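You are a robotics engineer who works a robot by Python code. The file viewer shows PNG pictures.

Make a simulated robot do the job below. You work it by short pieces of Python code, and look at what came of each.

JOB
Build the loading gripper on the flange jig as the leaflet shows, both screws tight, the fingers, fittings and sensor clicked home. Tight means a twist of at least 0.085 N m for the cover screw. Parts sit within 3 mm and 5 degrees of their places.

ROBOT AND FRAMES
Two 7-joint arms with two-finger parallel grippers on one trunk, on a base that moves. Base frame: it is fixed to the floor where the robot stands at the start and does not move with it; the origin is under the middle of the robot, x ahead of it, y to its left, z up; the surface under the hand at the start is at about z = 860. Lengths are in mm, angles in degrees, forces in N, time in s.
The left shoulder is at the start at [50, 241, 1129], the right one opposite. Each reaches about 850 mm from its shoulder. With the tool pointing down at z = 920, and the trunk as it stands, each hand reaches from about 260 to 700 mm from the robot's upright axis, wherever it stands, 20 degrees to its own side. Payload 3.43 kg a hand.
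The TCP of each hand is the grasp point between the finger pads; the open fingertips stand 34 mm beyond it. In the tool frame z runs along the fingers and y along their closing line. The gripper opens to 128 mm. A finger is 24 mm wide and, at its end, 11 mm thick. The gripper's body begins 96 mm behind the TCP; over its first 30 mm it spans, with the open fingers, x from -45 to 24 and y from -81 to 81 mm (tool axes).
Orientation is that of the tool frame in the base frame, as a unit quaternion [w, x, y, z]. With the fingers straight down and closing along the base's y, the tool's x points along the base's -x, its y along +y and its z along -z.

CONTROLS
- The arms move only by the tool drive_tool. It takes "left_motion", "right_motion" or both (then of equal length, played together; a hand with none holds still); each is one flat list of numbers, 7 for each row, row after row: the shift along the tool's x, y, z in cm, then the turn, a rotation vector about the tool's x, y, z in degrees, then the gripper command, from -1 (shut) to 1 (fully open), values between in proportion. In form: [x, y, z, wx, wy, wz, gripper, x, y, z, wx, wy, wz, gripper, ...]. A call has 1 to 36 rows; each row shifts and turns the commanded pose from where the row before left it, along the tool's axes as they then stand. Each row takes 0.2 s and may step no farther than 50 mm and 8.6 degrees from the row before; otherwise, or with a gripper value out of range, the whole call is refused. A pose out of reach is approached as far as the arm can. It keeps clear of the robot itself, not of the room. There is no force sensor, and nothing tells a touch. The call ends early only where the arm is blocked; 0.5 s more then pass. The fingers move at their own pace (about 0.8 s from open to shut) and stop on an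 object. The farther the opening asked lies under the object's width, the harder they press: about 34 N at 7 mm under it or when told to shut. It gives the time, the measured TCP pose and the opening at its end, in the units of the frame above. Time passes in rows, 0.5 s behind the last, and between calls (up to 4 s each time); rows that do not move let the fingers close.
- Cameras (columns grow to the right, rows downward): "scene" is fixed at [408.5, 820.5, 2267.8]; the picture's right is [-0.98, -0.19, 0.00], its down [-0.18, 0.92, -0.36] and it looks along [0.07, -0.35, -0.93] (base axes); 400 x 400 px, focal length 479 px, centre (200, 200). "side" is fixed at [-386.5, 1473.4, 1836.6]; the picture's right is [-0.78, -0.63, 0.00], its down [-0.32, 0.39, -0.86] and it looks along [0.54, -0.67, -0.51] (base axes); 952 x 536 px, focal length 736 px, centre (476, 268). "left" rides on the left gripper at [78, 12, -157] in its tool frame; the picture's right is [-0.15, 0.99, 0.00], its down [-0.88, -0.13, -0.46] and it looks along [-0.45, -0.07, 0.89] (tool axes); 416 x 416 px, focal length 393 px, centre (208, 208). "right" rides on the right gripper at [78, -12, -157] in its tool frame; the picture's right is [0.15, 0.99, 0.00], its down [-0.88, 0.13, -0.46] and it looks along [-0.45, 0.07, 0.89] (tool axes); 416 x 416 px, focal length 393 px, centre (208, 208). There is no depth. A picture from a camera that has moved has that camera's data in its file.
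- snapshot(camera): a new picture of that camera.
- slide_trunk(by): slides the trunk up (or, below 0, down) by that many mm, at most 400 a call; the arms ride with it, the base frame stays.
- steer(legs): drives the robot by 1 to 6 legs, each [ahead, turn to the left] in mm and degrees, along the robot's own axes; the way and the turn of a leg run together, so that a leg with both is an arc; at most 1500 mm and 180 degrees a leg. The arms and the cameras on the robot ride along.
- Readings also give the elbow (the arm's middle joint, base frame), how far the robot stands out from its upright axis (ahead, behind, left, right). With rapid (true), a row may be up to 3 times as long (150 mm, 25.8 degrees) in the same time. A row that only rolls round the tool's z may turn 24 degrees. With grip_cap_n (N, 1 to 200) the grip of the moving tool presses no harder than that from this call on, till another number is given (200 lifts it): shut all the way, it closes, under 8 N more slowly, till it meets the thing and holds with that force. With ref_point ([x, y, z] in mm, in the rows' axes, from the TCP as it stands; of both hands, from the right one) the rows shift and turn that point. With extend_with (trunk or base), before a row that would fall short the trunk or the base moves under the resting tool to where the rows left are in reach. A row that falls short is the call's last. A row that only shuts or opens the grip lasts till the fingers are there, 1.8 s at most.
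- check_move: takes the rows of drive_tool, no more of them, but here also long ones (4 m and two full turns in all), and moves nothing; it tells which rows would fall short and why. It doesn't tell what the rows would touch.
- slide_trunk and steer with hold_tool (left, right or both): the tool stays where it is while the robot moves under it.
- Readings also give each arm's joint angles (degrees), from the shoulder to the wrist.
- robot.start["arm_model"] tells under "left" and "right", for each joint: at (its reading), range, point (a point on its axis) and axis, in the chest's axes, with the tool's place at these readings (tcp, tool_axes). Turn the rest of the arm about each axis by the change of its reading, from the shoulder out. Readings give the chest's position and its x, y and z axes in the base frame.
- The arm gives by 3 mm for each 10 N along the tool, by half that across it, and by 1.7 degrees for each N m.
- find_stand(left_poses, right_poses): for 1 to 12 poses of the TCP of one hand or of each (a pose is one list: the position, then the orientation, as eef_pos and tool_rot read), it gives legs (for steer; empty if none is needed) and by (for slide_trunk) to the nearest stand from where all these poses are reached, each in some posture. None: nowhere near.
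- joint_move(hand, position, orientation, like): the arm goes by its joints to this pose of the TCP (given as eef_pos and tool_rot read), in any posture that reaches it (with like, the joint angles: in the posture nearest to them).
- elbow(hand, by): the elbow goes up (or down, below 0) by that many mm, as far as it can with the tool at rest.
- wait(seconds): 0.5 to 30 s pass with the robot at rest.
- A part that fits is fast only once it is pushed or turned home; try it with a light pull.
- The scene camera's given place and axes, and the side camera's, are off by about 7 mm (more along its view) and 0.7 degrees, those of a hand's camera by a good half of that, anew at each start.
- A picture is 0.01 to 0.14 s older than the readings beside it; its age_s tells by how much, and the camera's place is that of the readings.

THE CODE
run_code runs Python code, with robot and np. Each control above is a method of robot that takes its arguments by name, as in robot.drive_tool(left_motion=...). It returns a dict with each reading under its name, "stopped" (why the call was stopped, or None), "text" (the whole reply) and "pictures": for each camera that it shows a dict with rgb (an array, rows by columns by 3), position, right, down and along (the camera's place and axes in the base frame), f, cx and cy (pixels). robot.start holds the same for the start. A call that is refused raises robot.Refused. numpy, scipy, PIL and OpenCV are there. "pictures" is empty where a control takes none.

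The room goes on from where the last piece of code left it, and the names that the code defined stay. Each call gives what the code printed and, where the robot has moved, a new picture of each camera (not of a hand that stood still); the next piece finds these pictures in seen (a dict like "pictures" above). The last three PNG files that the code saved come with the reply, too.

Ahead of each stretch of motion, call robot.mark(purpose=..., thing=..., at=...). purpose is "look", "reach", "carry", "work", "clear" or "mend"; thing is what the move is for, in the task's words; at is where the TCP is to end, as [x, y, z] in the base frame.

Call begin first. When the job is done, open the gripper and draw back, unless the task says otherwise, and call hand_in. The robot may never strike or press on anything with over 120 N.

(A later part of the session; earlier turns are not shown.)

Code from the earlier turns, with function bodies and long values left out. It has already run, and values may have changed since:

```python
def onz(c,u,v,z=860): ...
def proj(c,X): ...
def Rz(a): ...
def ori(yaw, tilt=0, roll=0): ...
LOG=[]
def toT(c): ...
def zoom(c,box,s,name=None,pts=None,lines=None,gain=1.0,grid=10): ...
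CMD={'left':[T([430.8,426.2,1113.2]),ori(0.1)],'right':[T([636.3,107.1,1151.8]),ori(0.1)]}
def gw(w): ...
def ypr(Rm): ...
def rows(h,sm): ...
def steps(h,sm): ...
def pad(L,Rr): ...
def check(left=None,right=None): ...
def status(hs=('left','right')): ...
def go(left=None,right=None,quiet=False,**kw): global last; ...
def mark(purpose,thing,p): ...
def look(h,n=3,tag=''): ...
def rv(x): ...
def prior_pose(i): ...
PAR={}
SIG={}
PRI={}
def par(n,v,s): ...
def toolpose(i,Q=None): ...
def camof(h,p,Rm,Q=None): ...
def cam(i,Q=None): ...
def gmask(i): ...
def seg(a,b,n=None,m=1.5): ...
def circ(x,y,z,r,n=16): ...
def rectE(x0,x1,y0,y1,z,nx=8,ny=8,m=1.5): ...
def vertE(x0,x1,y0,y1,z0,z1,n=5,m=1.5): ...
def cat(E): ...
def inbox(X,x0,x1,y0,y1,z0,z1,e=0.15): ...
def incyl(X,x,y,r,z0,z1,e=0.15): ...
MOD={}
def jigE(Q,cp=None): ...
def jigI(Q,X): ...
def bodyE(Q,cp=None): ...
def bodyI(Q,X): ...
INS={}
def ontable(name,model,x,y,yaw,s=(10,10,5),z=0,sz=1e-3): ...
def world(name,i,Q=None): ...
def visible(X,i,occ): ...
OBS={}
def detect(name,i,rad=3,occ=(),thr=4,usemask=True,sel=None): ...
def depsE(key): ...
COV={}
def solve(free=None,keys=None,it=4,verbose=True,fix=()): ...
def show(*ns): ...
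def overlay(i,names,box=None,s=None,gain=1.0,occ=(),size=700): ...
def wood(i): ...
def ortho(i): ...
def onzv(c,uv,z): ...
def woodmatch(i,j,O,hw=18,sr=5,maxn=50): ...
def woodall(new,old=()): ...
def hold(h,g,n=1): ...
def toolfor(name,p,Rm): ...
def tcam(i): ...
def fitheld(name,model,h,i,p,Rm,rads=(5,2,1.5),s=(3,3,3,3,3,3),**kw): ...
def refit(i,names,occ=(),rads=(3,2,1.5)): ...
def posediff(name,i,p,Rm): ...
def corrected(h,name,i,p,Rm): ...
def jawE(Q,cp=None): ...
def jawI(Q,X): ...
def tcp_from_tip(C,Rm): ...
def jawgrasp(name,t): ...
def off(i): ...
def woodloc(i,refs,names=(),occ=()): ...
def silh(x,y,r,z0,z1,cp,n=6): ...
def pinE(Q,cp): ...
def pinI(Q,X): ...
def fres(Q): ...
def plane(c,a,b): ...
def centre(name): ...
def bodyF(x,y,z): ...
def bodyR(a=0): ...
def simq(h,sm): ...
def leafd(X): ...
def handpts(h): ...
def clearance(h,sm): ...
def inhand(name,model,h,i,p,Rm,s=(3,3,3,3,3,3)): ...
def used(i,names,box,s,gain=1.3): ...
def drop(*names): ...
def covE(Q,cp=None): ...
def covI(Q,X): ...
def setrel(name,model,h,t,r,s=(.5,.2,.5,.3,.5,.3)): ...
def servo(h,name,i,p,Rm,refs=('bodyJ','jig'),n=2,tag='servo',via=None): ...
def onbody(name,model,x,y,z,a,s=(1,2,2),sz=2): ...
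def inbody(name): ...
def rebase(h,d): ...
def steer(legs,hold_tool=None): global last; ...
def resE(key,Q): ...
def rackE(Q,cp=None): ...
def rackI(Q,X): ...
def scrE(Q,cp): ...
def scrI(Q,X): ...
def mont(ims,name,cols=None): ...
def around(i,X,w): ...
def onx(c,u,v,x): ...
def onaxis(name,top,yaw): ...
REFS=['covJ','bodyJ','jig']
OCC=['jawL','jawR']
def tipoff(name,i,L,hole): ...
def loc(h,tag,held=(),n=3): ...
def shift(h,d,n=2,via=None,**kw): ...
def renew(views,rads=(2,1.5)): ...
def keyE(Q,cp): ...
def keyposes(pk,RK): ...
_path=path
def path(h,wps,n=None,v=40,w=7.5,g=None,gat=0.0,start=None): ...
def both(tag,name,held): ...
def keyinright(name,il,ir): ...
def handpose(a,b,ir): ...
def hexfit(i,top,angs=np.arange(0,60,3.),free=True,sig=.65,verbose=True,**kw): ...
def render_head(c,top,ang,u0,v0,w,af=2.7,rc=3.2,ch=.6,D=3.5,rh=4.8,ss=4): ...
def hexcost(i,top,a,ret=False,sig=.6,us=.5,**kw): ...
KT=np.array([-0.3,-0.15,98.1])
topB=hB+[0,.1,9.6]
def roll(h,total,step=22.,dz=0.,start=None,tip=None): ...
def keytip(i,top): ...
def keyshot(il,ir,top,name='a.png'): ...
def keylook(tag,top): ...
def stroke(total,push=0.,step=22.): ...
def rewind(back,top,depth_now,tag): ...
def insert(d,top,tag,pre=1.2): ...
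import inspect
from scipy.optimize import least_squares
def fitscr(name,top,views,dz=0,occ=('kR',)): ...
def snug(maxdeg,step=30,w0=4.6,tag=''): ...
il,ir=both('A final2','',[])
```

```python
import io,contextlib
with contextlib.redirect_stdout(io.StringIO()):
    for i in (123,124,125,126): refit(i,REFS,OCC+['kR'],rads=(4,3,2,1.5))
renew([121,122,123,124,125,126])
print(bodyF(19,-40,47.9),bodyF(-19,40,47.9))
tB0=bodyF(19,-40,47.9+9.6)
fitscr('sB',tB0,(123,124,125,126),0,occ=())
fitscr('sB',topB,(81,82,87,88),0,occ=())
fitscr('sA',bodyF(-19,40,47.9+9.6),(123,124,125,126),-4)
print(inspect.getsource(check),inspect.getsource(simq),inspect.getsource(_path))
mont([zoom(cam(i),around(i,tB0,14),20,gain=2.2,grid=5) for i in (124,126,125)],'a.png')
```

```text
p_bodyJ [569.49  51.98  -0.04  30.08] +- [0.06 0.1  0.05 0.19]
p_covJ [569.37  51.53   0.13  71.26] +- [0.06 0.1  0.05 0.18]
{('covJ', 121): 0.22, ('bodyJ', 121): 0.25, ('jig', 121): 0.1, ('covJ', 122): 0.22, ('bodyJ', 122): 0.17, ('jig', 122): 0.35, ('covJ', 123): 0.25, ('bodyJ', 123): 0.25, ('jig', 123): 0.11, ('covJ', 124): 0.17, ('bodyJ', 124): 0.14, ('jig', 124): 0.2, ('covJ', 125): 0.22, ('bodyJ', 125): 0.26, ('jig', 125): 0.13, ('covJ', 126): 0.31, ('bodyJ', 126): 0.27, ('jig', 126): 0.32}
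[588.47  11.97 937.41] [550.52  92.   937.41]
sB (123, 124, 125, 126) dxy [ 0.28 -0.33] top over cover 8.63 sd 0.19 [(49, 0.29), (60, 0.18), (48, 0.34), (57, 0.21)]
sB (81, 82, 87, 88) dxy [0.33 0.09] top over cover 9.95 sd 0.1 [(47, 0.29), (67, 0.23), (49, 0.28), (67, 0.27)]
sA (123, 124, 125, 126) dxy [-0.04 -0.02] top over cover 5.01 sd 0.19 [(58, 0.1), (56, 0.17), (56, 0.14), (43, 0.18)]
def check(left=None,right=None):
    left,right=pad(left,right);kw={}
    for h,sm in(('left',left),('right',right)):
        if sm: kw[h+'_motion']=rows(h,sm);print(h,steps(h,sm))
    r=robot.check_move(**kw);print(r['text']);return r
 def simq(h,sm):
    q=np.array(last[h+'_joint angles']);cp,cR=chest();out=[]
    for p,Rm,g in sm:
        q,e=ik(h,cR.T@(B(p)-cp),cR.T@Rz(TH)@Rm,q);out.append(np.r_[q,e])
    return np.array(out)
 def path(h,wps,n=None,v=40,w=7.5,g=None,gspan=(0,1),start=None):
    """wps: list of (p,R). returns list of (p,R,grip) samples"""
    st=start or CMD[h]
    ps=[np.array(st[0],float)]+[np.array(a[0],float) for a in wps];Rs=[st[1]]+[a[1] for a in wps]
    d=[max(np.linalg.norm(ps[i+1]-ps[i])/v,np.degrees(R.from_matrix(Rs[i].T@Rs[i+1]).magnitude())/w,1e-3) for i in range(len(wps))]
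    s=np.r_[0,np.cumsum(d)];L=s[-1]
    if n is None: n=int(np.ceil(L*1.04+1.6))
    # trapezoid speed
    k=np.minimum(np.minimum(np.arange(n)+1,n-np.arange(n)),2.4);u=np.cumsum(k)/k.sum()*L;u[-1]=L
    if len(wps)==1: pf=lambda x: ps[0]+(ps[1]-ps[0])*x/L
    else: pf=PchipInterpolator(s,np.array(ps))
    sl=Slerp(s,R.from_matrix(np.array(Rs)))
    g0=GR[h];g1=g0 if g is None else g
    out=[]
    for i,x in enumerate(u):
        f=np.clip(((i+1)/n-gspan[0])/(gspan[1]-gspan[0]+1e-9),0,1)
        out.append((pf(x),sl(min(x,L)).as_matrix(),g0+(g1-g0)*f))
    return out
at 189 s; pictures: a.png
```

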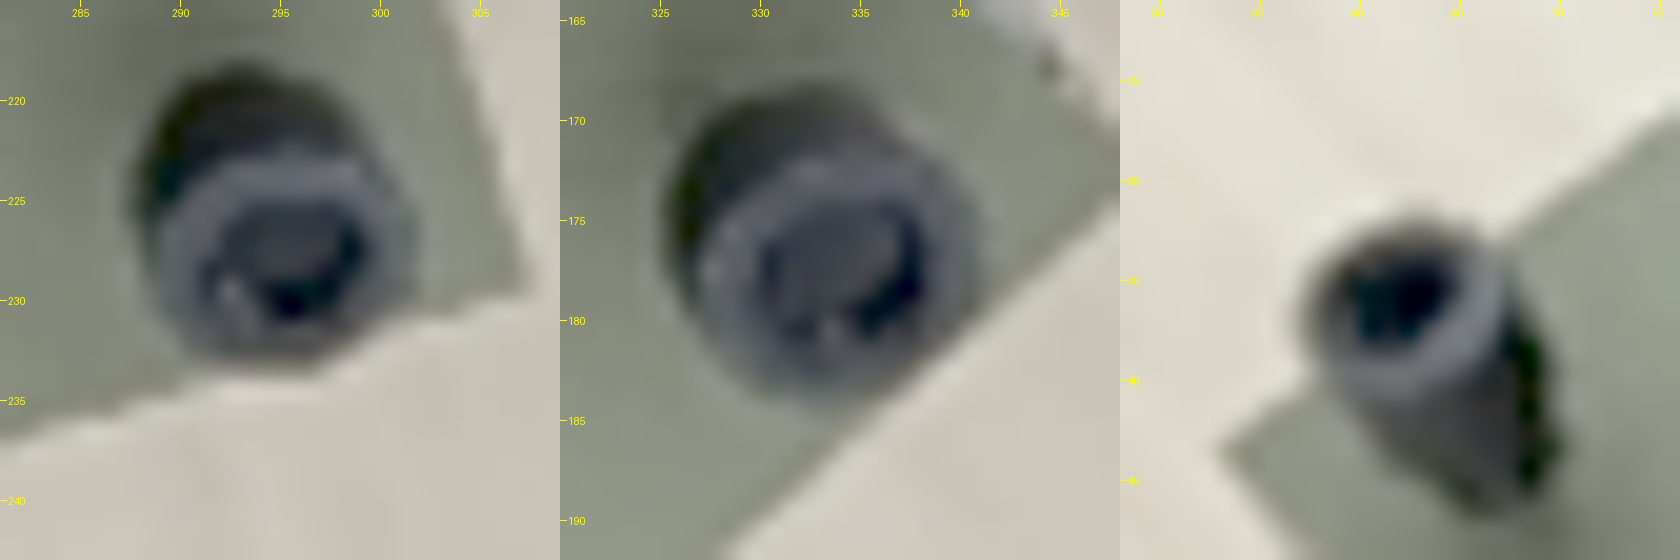

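```python
for n,z in (('p_bodyJ',30.4),('p_covJ',72.5)):
    PAR[n][3]=z;PRI[n][3]=z;SIG[n][3]=1e-3
renew([121,122,123,124,125,126])
tB0=bodyF(19,-40,47.9+9.8)
fitscr('sB',tB0,(123,124,125,126),0,occ=())
print(tB0)
p,Rm=CMD['right'];print(p,ypr(Rm),'A now',bodyF(-19,40,47.9))
def toB(yaw1,tB):
    p,Rm=CMD['right'];y0=-149
    s=[(p,Rm@Rz(-8),-1),(p,Rm@Rz(-15),-1),(p+[0,0,1],Rm@Rz(-15),-1),(p+[0,0,8],Rm@Rz(-15),-1),(p+[0,0,20],Rm@Rz(-19),-1)]
    R1=ori(yaw1);p1=tB+[0,0,3.0]-R1@KT
    # roll-only rows may turn 24 deg, others 8.6
    pa=s[-1][0];n=5;a=-19
    for k in (.12,.35,.62,.86,1.0):
        a-=8.3;q=pa+(p1-pa)*k;q[2]=pa[2]+(0 if k<.8 else -3 if k<.9 else p1[2]-pa[2]+2)
        s.append((q,Rm@Rz(a),-1))
    rest=-(yaw1-y0)-a
    s+=roll('right',rest,start=s[-1][:2])
    return s
s=toB(63,tB0)
print(np.array([np.r_[a+b@KT,ypr(b)[0]] for a,b,g in s]).round(1))
check(None,s);print(simq('right',s)[-1])
```

```text
p_bodyJ [569.45  52.08  -0.04  30.4 ] +- [0.06 0.07 0.05 0.  ]
p_covJ [569.42  52.12   0.14  72.5 ] +- [0.06 0.08 0.05 0.  ]
{('covJ', 121): 0.27, ('bodyJ', 121): 0.28, ('jig', 121): 0.13, ('covJ', 122): 0.24, ('bodyJ', 122): 0.22, ('jig', 122): 0.36, ('covJ', 123): 0.31, ('bodyJ', 123): 0.25, ('jig', 123): 0.14, ('covJ', 124): 0.19, ('bodyJ', 124): 0.15, ('jig', 124): 0.18, ('covJ', 125): 0.3, ('bodyJ', 125): 0.28, ('jig', 125): 0.1, ('covJ', 126): 0.26, ('bodyJ', 126): 0.33, ('jig', 126): 0.28}
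sB (123, 124, 125, 126) dxy [ 0.35 -0.04] top over cover 9.38 sd 0.19 [(49, 0.28), (59, 0.18), (48, 0.33), (56, 0.2)]
[588.42  12.06 947.54]
[ 550.18   91.88 1037.  ] [-149.   -0.    0.] A now [550.48  92.09 937.74]
[[ 549.8   91.8  938.9 -141. ]
 [ 549.9   91.8  938.9 -134. ]
 [ 549.9   91.8  939.9 -134. ]
 [ 549.9   91.8  946.9 -134. ]
 [ 549.9   91.7  958.9 -130. ]
 [ 554.4   82.1  958.9 -121.7]
 [ 563.2   63.7  958.9 -113.4]
 [ 573.5   42.   958.9 -105.1]
 [ 582.6   22.8  955.9  -96.8]
 [ 588.    11.6  952.5  -88.5]
 [ 588.1   11.5  952.5  -75.4]
 [ 588.2   11.5  952.5  -54.5]
 [ 588.3   11.6  952.5  -33.6]
 [ 588.4   11.7  952.5  -12.7]
 [ 588.5   11.8  952.5    8.1]
 [ 588.5   11.9  952.5   29. ]
 [ 588.5   12.   952.5   49.9]
 [ 588.4   12.1  952.5   63. ]]
right (18, np.float64(23.9), np.float64(20.9))
every row is in reach
[ 106.64   19.42  -82.85   90.65  -73.84  102.17 -168.95    0.  ]
at 189 s; pictures: scene, side
```

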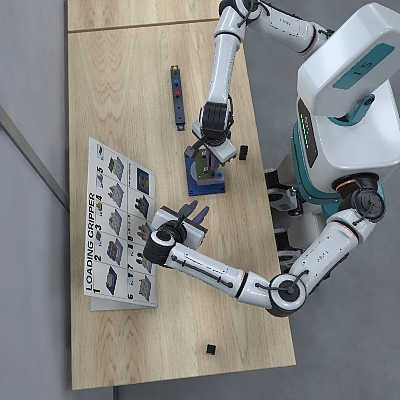

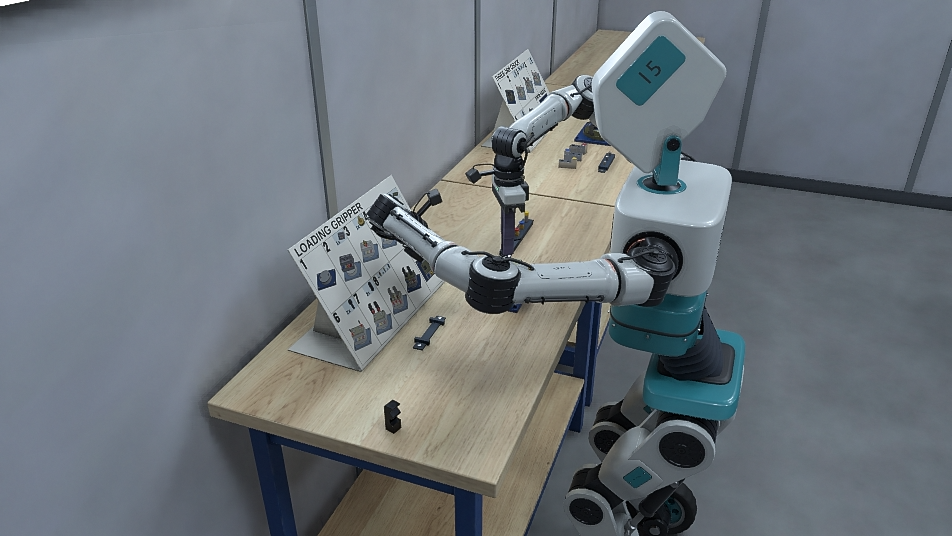

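```python
p,Rm=CMD['right']
go(None,[(p,Rm@Rz(-8),-1),(p,Rm@Rz(-16),-1)])
if last['right_grip_width']<4.85:
    p,Rm=CMD['right'];R1=ori(63);p1=tB0+[0.3,0,3.0]-R1@KT
    mark('work','cover screw B',p1)
    s=[(p+[0,0,3],Rm,-1),(p+[0,0,11],Rm,-1),(p+[0,0,23],Rm@Rz(-4),-1)]
    pa=s[-1][0];a=-4
    for k,dz in ((.12,0),(.35,0),(.62,0),(.88,-2),(1.0,p1[2]-pa[2]+2)):
        a-=8.3;q=pa+(p1-pa)*k;q[2]=pa[2]+dz
        s.append((q,Rm@Rz(a),-1))
    s+=roll('right',-(63+133)-a,start=s[-1][:2])
    go(None,s)
    il,ir,d=keylook('keyB',tB0)
    keyshot(il,ir,tB0)
```

```text
t 189.8 chest [ 152.86   61.5  1130.1 ]
right pos [ 550.64   91.93 1038.2 ] ypr [-132.58    0.13   -0.22] err [0.46 0.05 1.2 ] rerr [0.05 0.25 0.42] w 4.5 q [123.5, 6.6, -103.0, 88.9, -56.2, 83.4, 29.0] elb [ 465.39 -193.73 1295.1 ]
t 193.5 chest [ 153.16   60.78 1132.  ]
right pos [ 589.85   11.55 1050.6 ] ypr [63.34  0.22  0.26] err [ 1.4  -0.31 -0.04] rerr [0.32 0.13 0.34] w 4.2 q [105.4, 19.6, -81.6, 90.7, -74.6, 102.8, -169.2] elb [ 490.21 -266.47 1213.9 ]
view 127 left keyB
view 128 right keyB
tool-cmd [-0.04 -0.49 -1.03] res {'covJ': 0.35, 'bodyJ': 0.3, 'jig': 0.39}
key tip - socket [0.01 0.   3.97] yaw [63.47  0.19  0.26]
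at 193 s; pictures: scene, right, side, a.png
```

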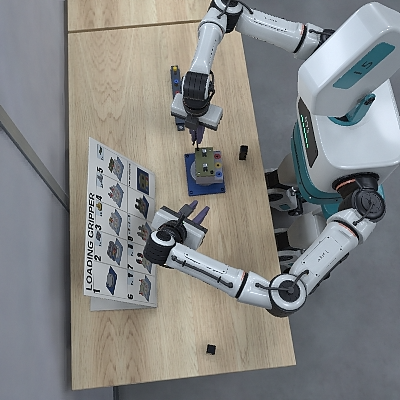

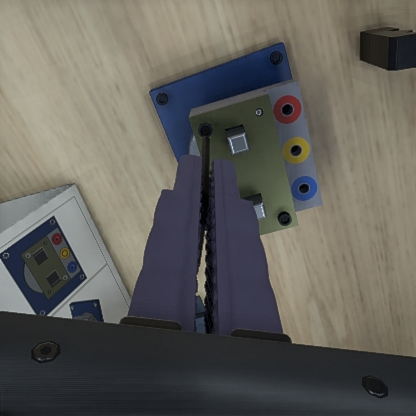

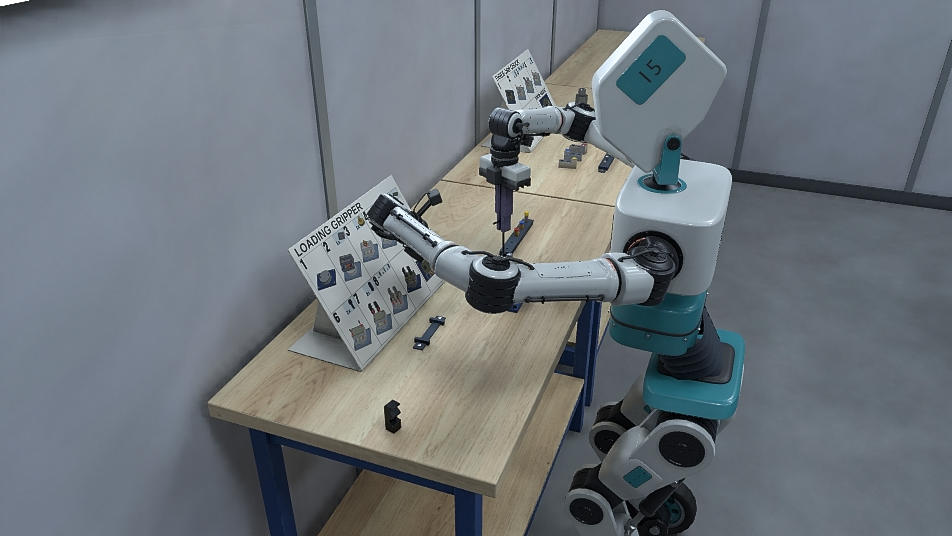

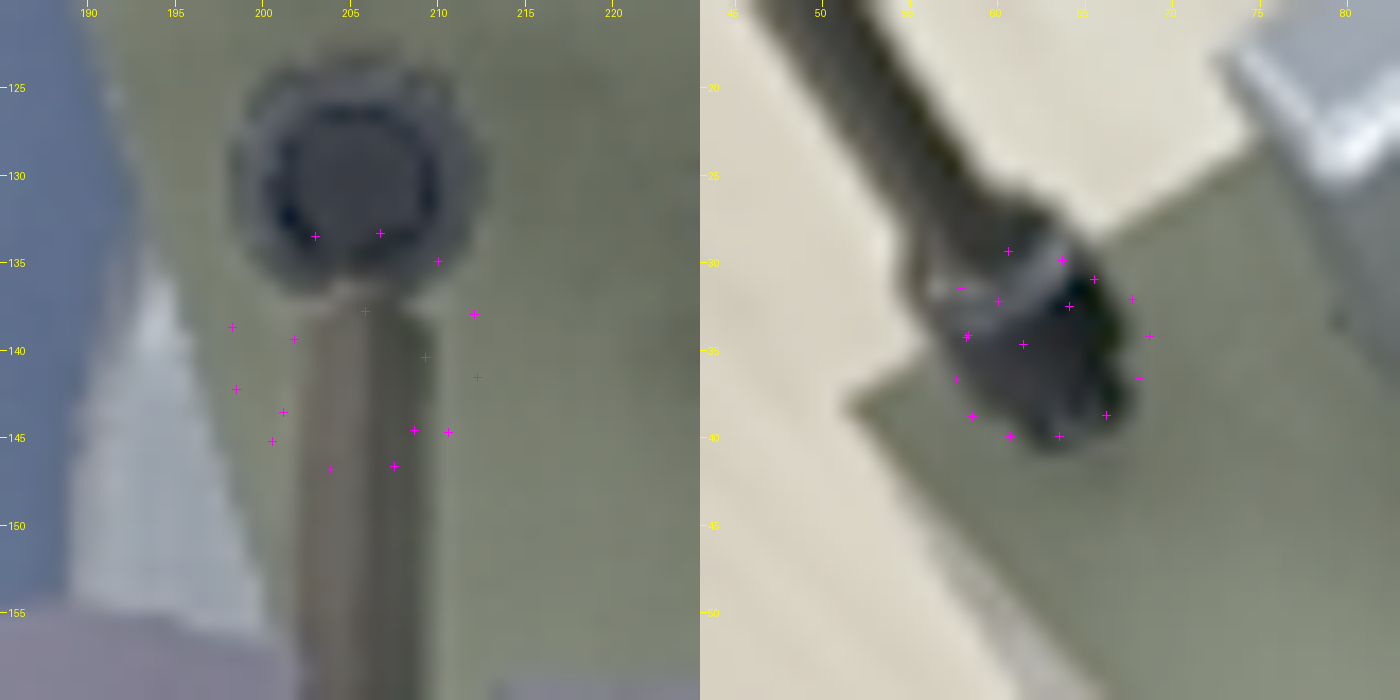

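```python
mont([zoom(cam(i),(30,0,260,200),3.8,gain=1.3,grid=20) for i in (125,127)],'a.png')
mont([overlay(128,['jig','bodyJ','covJ'],box=(140,30,340,250),gain=1.3,size=900),overlay(127,['jig','bodyJ','covJ'],box=(30,0,260,200),gain=1.3,size=900)],'b.png')
```

```text
at 193 s; pictures: a.png, b.png
```

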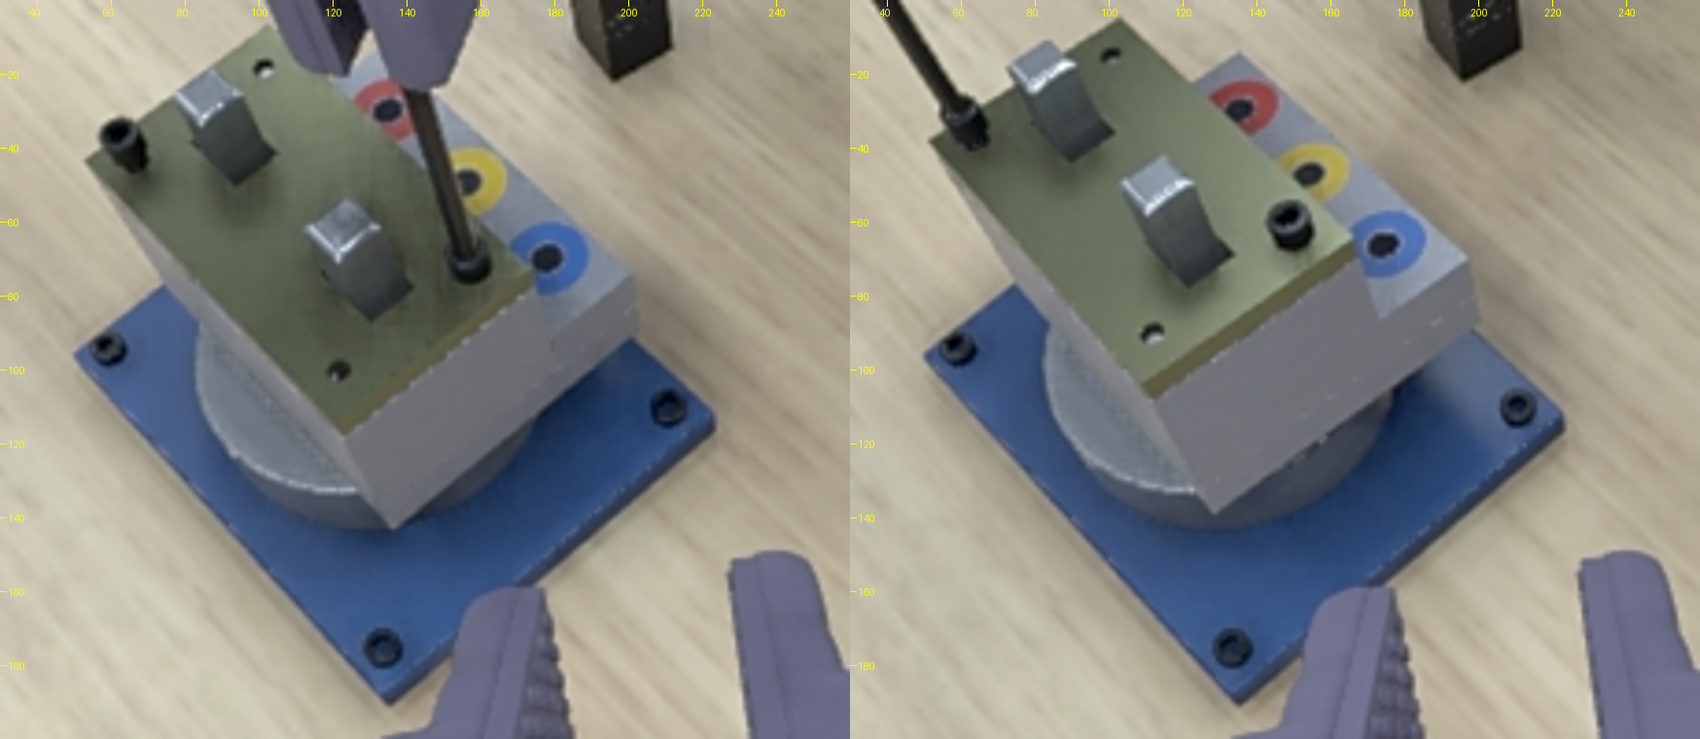

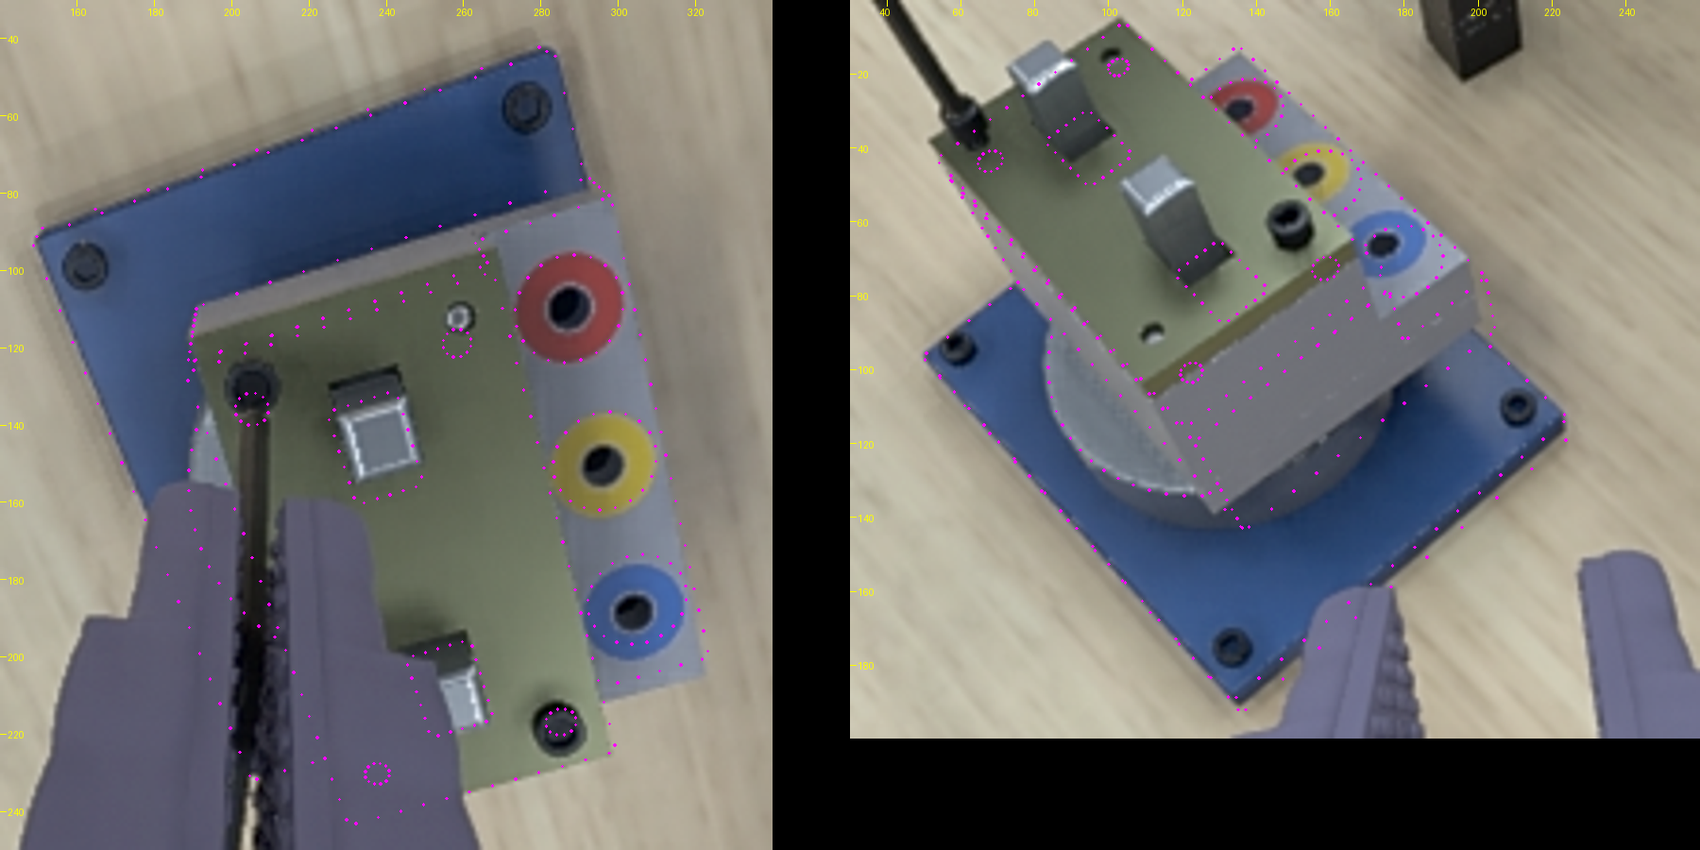

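```python
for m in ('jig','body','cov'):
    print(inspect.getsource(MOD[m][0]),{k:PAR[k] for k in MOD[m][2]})
print(PAR['p_jig'],PAR['z0'])
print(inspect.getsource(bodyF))
mont([zoom(cam(i),around(i,bodyF(0,0,0),60),5,gain=1.5,grid=20) for i in (12,17)]+[zoom(cam(0),(0,0,416,416),1.44,gain=1.3,grid=50)],'a.png')
```

```text
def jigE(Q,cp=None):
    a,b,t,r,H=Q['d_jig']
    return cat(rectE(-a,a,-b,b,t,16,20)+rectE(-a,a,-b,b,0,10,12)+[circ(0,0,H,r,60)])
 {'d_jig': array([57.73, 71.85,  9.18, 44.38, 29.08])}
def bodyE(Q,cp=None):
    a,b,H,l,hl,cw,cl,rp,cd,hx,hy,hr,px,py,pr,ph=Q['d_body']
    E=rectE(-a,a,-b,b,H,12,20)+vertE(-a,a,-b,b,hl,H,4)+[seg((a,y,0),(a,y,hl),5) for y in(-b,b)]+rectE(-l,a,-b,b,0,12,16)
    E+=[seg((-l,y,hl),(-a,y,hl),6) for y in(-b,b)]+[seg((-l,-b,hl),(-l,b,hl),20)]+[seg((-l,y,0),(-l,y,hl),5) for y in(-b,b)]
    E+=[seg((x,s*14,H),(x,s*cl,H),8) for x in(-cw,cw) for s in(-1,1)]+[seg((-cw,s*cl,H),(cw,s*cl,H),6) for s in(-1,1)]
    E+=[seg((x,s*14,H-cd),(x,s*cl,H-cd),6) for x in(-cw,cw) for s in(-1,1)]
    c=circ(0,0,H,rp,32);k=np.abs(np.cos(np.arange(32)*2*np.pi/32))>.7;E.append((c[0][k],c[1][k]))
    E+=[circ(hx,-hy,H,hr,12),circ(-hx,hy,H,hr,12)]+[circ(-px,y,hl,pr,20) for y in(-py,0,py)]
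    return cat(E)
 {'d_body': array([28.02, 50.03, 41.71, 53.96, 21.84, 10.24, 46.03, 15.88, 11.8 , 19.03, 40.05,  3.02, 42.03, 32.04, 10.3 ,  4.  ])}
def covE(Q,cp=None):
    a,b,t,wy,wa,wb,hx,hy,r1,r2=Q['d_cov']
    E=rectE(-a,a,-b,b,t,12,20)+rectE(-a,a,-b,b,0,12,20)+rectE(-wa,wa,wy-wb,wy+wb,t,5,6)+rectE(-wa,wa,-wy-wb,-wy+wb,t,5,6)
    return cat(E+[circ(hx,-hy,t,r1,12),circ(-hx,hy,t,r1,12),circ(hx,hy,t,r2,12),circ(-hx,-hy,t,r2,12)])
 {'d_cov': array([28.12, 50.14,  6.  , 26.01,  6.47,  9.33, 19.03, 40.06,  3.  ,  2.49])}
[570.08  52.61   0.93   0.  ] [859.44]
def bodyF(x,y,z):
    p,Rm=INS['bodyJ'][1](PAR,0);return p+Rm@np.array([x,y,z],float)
at 193 s; pictures: a.png
```

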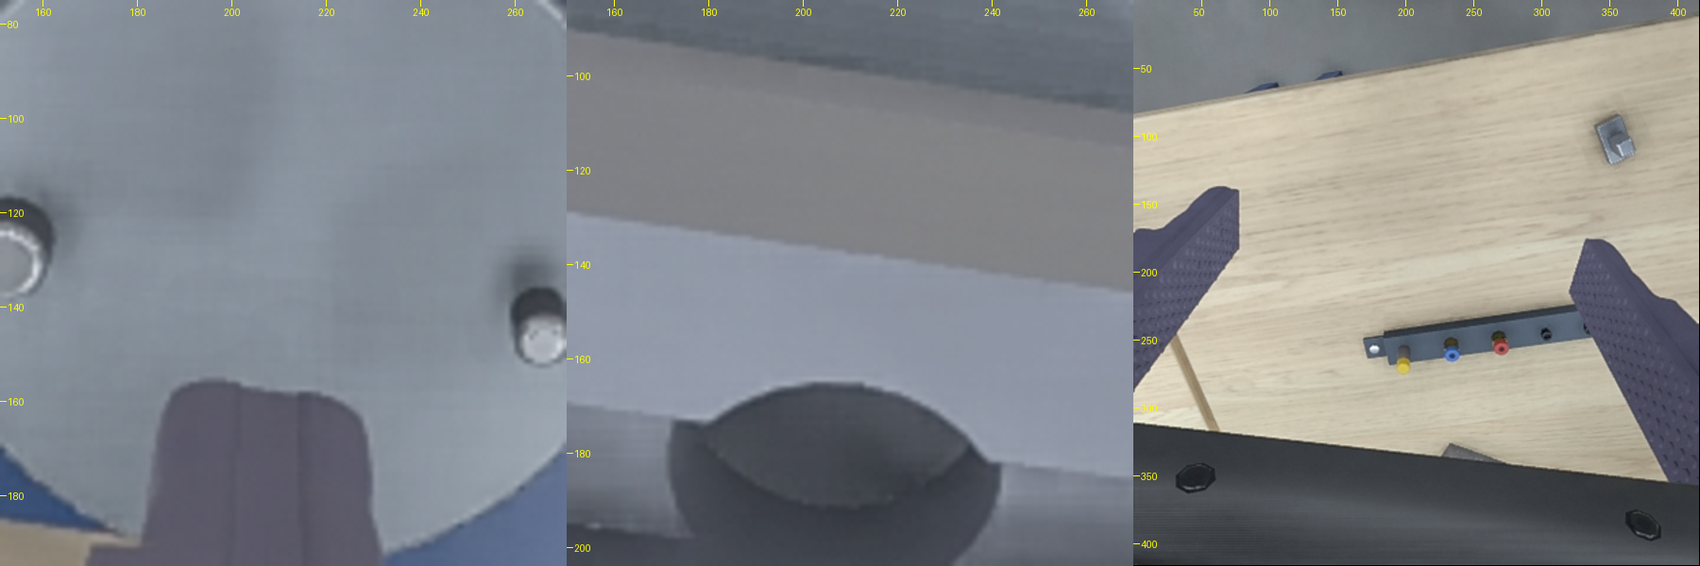

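```python
def free6(name,model,p,Rm,s=(5,5,5,5,5,5)):
    n='f_'+name;par(n,[0]*6,s);p=np.array(p,float);Rm=Rm.copy()
    INS[name]=(model,lambda Q,i:(p+Q[n][:3],rv(Q[n][3:])@Rm),[n])
pJ=np.array([570.1,52.6,859.44+30.4]);RJ=Rz(0.95)
free6('bT','body',pJ,RJ)
INS['cT2']=('cov',lambda Q,i:(lambda a,b:(a+b@[0,0,42.0],b))(*INS['bT'][1](Q,i)),['f_bT'])
for i in (127,128):
    for n in ('bodyJ','covJ'): OBS.pop((n,i),None)
    PAR['v%d'%i][:]=0
    refit(i,['jig'],['bodyJ','covJ'],rads=(3,2,1.5))
# hand-picked points: port centres, dowel holes, cover corners
def pts_fit(obs,name='bT'):
    def f(x):
        PAR['f_'+name][:]=x;a,b=INS[name][1](PAR,0)
        return np.concatenate([proj(cam(i),a+b@np.array(X,float))-uv for i,X,uv in obs])
    r=least_squares(f,PAR['f_'+name].copy());f(r.x);print(r.x,np.round(r.fun,1))
obs=[(128,(-42,-32,21.8),(287,109.3)),(128,(-42,0,21.8),(296,150.5)),(128,(-42,32,21.8),(304,188.3)),(128,(-19,-40,48),(259,112)),(128,(-28,50,48),(298,225.5)),(128,(28,-50,48),(190,118)),
(127,(-42,-32,21.8),(135.3,28.7)),(127,(-42,0,21.8),(154,46.8)),(127,(-42,32,21.8),(174,66)),(127,(-19,-40,48),(100.5,15)),(127,(19,40,48),(112,90)),(127,(28,-50,48),(51.5,38)),(127,(28,50,0),(128.5,139)),(127,(-28,50,48),(166,65))]
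pts_fit(obs)
for rad in (2.5,2,1.5):
    for i in (127,128):
        detect('bT',i,rad,occ=['cT2','kR']);detect('cT2',i,rad,occ=['kR']);detect('jig',i,rad,occ=['bT','cT2'])
    solve(['f_bT','v127','v128'],verbose=False)
print(PAR['f_bT'],COV['f_bT'],{k:round(float(np.median(np.abs(resE(k,PAR))))*.5,2) for k in OBS if k[1] in (127,128)})
a,b=INS['bT'][1](PAR,0)
for X in [(0,20,0),(0,-20,0),(0,-44,0),(-44,0,0),(-20,-39,0),(28,-34,0),(28,34,0),(0,44,0)]: print(X,(RJ.T@(a+b@X-pJ)-X).round(2))
mont([overlay(128,['jig','bT','cT2'],box=(140,30,340,250),gain=1.3,size=900),overlay(127,['jig','bT','cT2'],box=(30,0,260,200),gain=1.3,size=900)],'b.png')
mont([zoom(cam(12),around(12,pJ,110),4,gain=1.5,grid=20)],'a.png')
c=cam(12);print([RJ.T@(onz(c,u,v,z)-pJ) for u,v,z in((153,130,896),(265.5,147,896),(154,125,888.5),(264.5,141,888.5))])
```

```text
view 127 {'jig': (81, 0.14)} dv [-0.66  0.61 -0.28  0.02  0.   -0.07] sd [0.25 0.31 0.41] tool-cmd [ 0.41  0.29 -0.48]
view 128 {'jig': (42, 0.24)} dv [-0.15  0.01 -0.1  -0.    0.01 -0.  ] sd [0.24 0.22 0.46] tool-cmd [ 0.57 -0.11 -0.16]
[ 1.16 -0.01  4.96  5.91 -1.67 -3.2 ] [ 0.8 -0.   0.3 -0.3  0.2 -0.1  0.3  0.3  0.3  0.3 -1.4 -0.6  0.1  0.7  0.2  0.5  0.4  0.4 -0.  -0.2 -0.3  0.5 -0.8 -0.3  0.1 -0.   0.4 -0.5]
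[ 1.29  0.41  4.96  6.34 -1.98 -3.07] [0.12 0.14 0.24 0.08 0.09 0.06] {('jig', 127): 0.14, ('jig', 128): 0.4, ('bT', 127): 0.17, ('cT2', 127): 0.24, ('bT', 128): 0.08, ('cT2', 128): 0.42}
(0, 20, 0) [2.32 0.24 7.18]
(0, -20, 0) [0.26 0.54 2.75]
(0, -44, 0) [-0.97  0.72  0.09]
(-44, 0, 0) [1.39 2.83 3.5 ]
(-20, -39, 0) [-0.67  1.79 -0.02]
(28, -34, 0) [-0.51 -0.91  2.13]
(28, 34, 0) [ 2.98 -1.42  9.66]
(0, 44, 0) [3.56 0.06 9.83]
[array([ 0.25, 31.63,  6.16]), array([ -0.01, -31.74,   6.16]), array([-0.63, 32.07, -1.34]), array([ -0.38, -31.87,  -1.34])]
at 193 s; pictures: b.png, a.png
```

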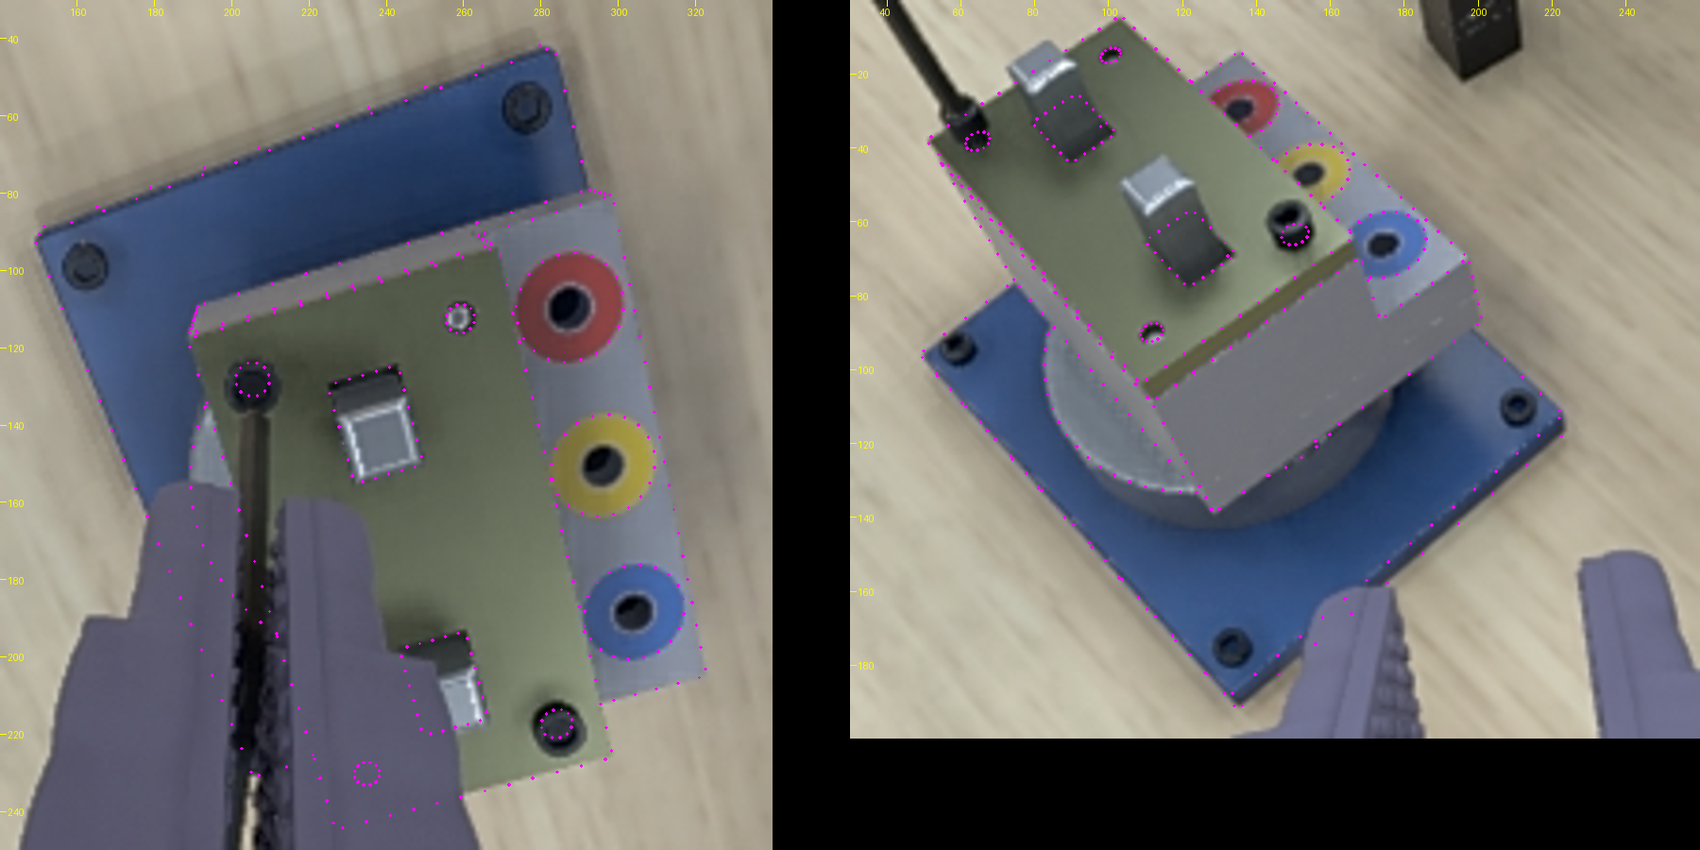

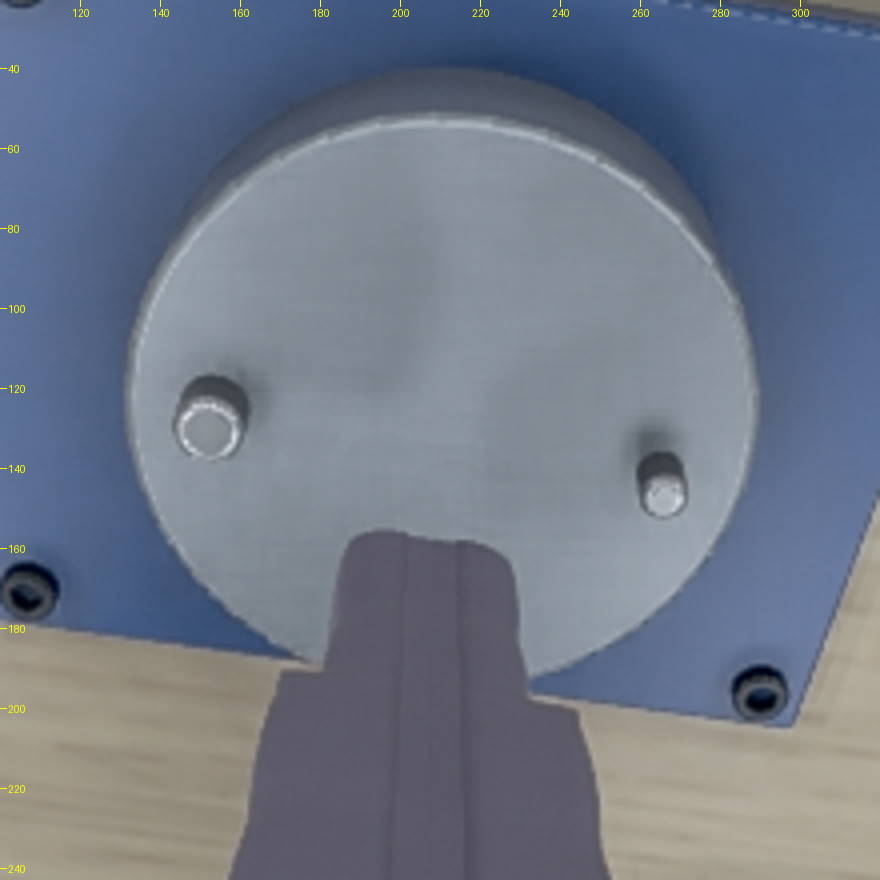

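```python
a,b=INS['bT'][1](PAR,0)
pr_,Rr_=toolpose(128);print('key tip',pr_+Rr_@KT,'B top',a+b@[19,-40,57.6],'nominal',pJ+RJ@[19,-40,57.6])
TL=-55
Rg=ori(90,TL)            # in body axes
tg=np.array([0,29,37.])-34*Rg[:,2]
print('tool in body',tg,'low corner',tg+34*Rg[:,2]-12*Rg[:,0])
pG,RG=a+b@tg,b@Rg
pPre=pG-40*RG[:,2]
s=path('left',[((CMD['left'][0]+pPre)/2+[0,5,8],ori(72,-48)),(pPre,RG)],g=gw(82),gat=0)
s2=path('left',[(pG,RG)],start=s[-1][:2],n=3,g=gw(82))
print(pG,ypr(RG),len(s))
check(s+s2,None);print(simq('left',s+s2)[[0,len(s)//2,len(s)-1,-1]])
print(simq('left',s+s2+[(pJ+RJ@tg,RJ@Rg,0)])[-1])
print(clearance('left',s+s2))
```

```text
key tip [588.87  12.14 952.9 ] B top [586.81   6.24 948.22] nominal [589.76  12.92 947.44]
tool in body [ 0.   56.85 56.5 ] low corner [ 0.   35.88 27.17]
[571.26 103.29 957.22] [ 85.6  -48.6   -2.89] 7
left (10, np.float64(25.6), np.float64(6.0))
every row is in reach
[[ 100.91   45.26  -94.38   75.85  142.1   -95.11   92.19    0.  ]
 [  99.78   53.54  -95.86   96.14  140.46  -71.41  109.3     0.  ]
 [ 100.33   55.86 -101.2   112.87  129.23  -47.85  128.04    0.  ]
 [  98.1    50.83 -103.47  112.72  125.65  -41.89  130.57    0.  ]]
[  91.74   55.05 -101.7   113.81  129.59  -37.34  125.12    0.  ]
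left leaflet [126, 130, 135, 141, 148, 153, 156, 152, 145, 142] zmin 925
None
at 193 s; pictures: scene, side
```

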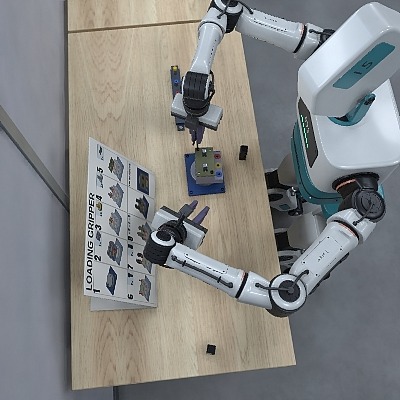

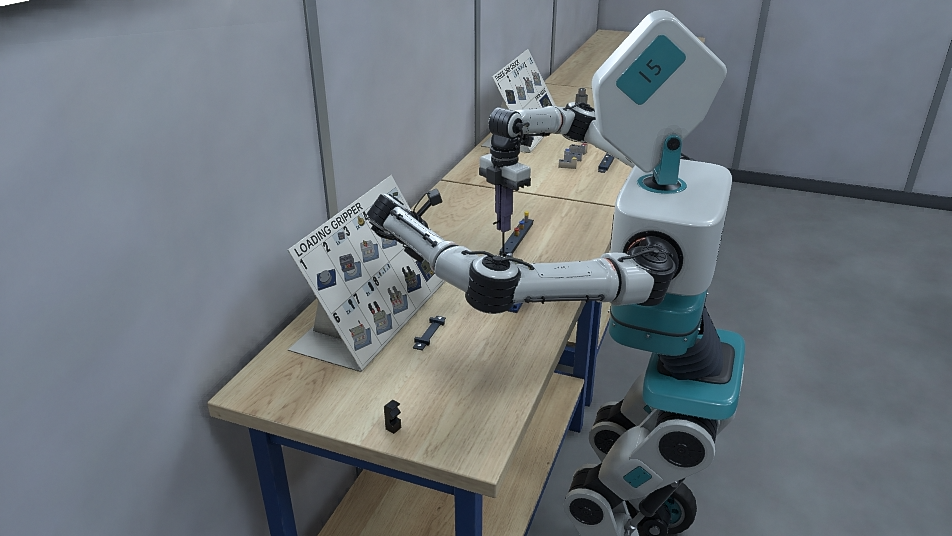

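```python
mark('mend','gripper body',pG)
go(s,None)
look('left',3,'premend');i=len(LOG)-1
for rad in (3,2,1.5):
    detect('bT',i,rad,occ=['cT2']);detect('cT2',i,rad);detect('jig',i,rad,occ=['bT','cT2'])
    solve(['f_bT','v127','v128','v%d'%i],verbose=False)
print(PAR['f_bT'],COV['f_bT'],off(i),{k:round(float(np.median(np.abs(resE(k,PAR))))*.5,2) for k in OBS if k[1] in (127,128,i)})
mont([overlay(i,['jig','bT','cT2'],box=(60,0,360,260),gain=1.3,size=1000)],'b.png')
```

```text
t 195.4 chest [ 153.06   62.16 1131.3 ]
left pos [572.43 132.42 982.7 ] ypr [ 86.15 -48.84  -2.7 ] err [ 0.88 -0.9  -0.94] rerr [-0.23  0.14  0.4 ] w 82.3 q [101.0, 55.7, -101.9, 112.9, 129.6, -47.3, 128.3] elb [ 391.83  548.3  1160.6 ]
view 129 left premend
[ 1.32  0.32  4.84  6.28 -2.   -3.05] [0.1  0.12 0.2  0.06 0.08 0.05] [ 0.93  0.64 -0.47] {('jig', 127): 0.16, ('jig', 128): 0.35, ('bT', 127): 0.16, ('cT2', 127): 0.23, ('bT', 128): 0.08, ('cT2', 128): 0.44, ('bT', 129): 0.17, ('cT2', 129): 0.19, ('jig', 129): 0.07}
at 195 s; pictures: scene, left, side, b.png
```

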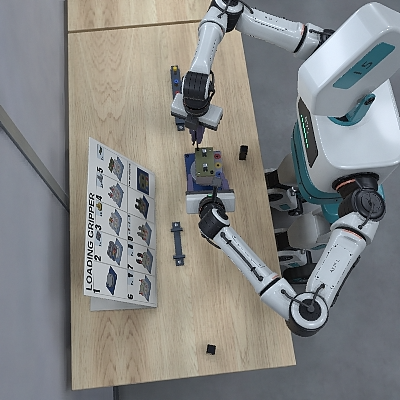

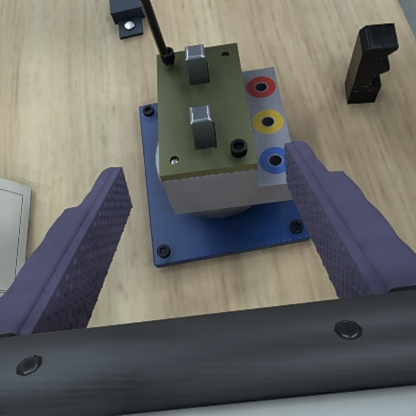

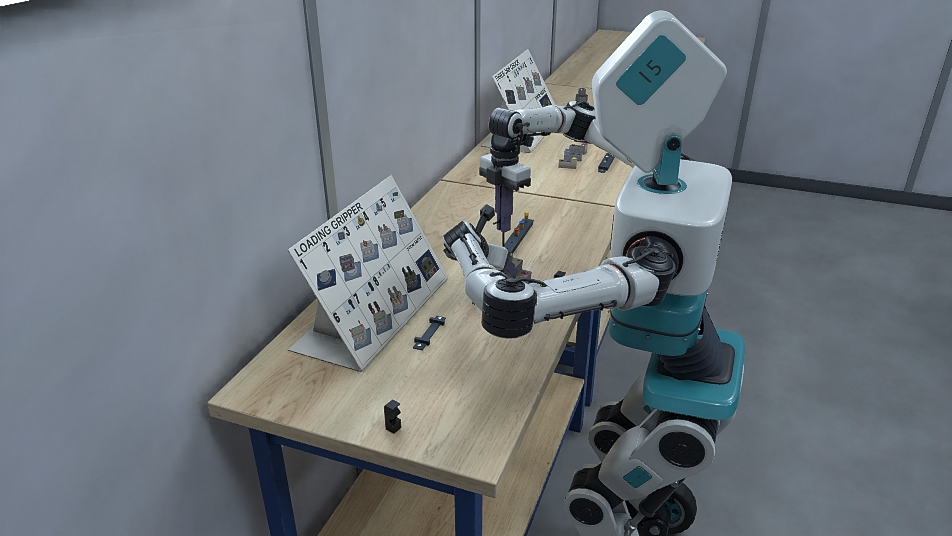

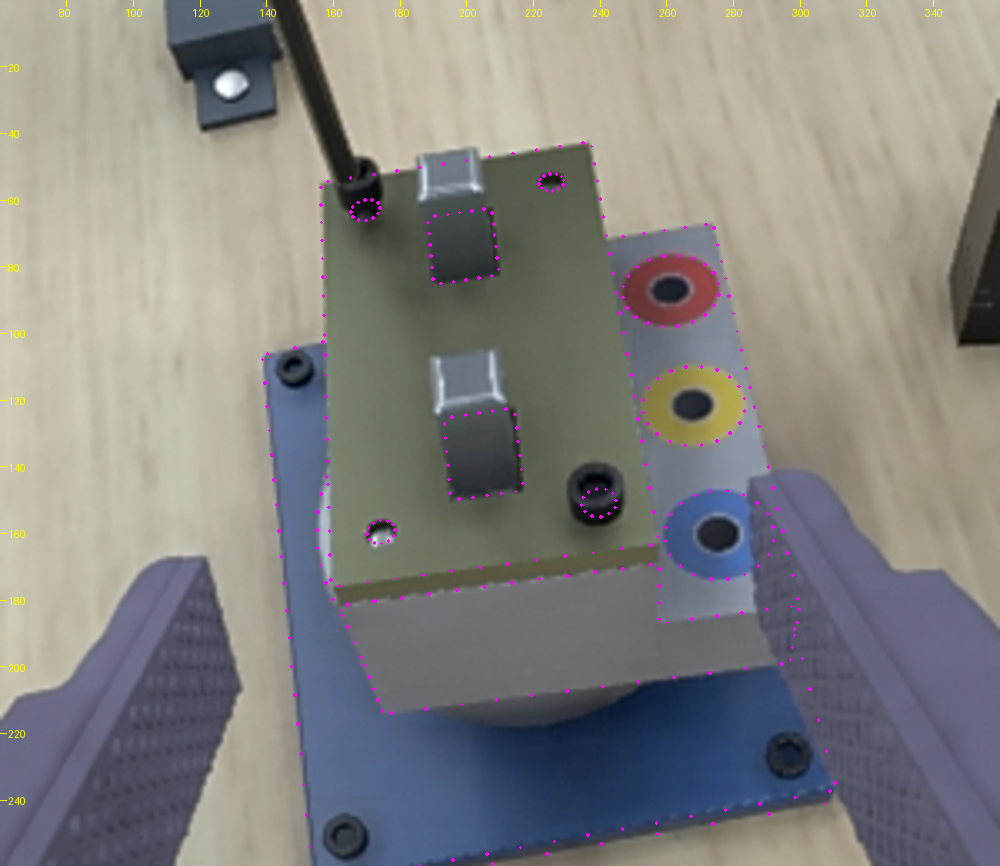

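```python
a,b=INS['bT'][1](PAR,0);pG,RG=a+b@tg,b@Rg
o=off(i);Ro=toolpose(i)[1]@LOG[i]['cmd'][1].T
s=path('left',[(pG-o,Ro.T@RG)],n=4)
s=[(p,r,gw(w)) for (p,r,g),w in zip(s,(82,82,70,70))]
s+=[(s[-1][0],s[-1][1],-1)]
go(s,None)
look('left',3,'gripmend');i=len(LOG)-1
drop('bT','cT2')
PRI['f_bT']=PAR['f_bT'].copy()
def fitT(views,rads=(3,2,1.5),occ=('kR',)):
    drop('bT','cT2')
    for rad in rads:
        for i in views:
            detect('bT',i,rad,occ=['cT2']+list(occ));detect('cT2',i,rad,occ=list(occ));detect('jig',i,rad,occ=['bT','cT2']+list(occ))
        solve(['f_bT']+['v%d'%i for i in views],verbose=False)
    a,b=INS['bT'][1](PAR,0)
    print(PAR['f_bT'],COV['f_bT'],[off(i) for i in views],{k:round(float(np.median(np.abs(resE(k,PAR))))*.5,2) for k in OBS if k[1] in views})
    print('holes',[(RJ.T@(a+b@X-pJ)-X).round(2) for X in ((0,32,0),(0,-32,0))])
fitT([i],occ=())
mont([overlay(i,['jig','bT','cT2'],box=(60,0,360,280),gain=1.3,size=1000)],'b.png')
```

```text
t 201.5 chest [ 153.03   62.07 1131.3 ]
left pos [571.12 102.81 957.2 ] ypr [ 85.13 -48.82  -3.16] err [ 0.79  0.18 -0.31] rerr [-0.32  0.04  0.1 ] w 56.0 q [98.1, 50.8, -103.4, 112.8, 125.7, -41.7, 130.4] elb [ 410.86  530.87 1157.8 ]
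view 130 left gripmend
[ 1.19  0.16  5.21  6.16 -2.34 -2.93] [0.22 0.22 0.47 0.1  0.12 0.08] [array([ 0.72,  1.28, -0.28])] {('bT', 130): 0.12, ('cT2', 130): 0.21, ('jig', 130): 0.15}
holes [array([ 2.75, -0.09,  8.66]), array([-0.37,  0.36,  1.77])]
at 202 s; pictures: scene, left, side, b.png
```

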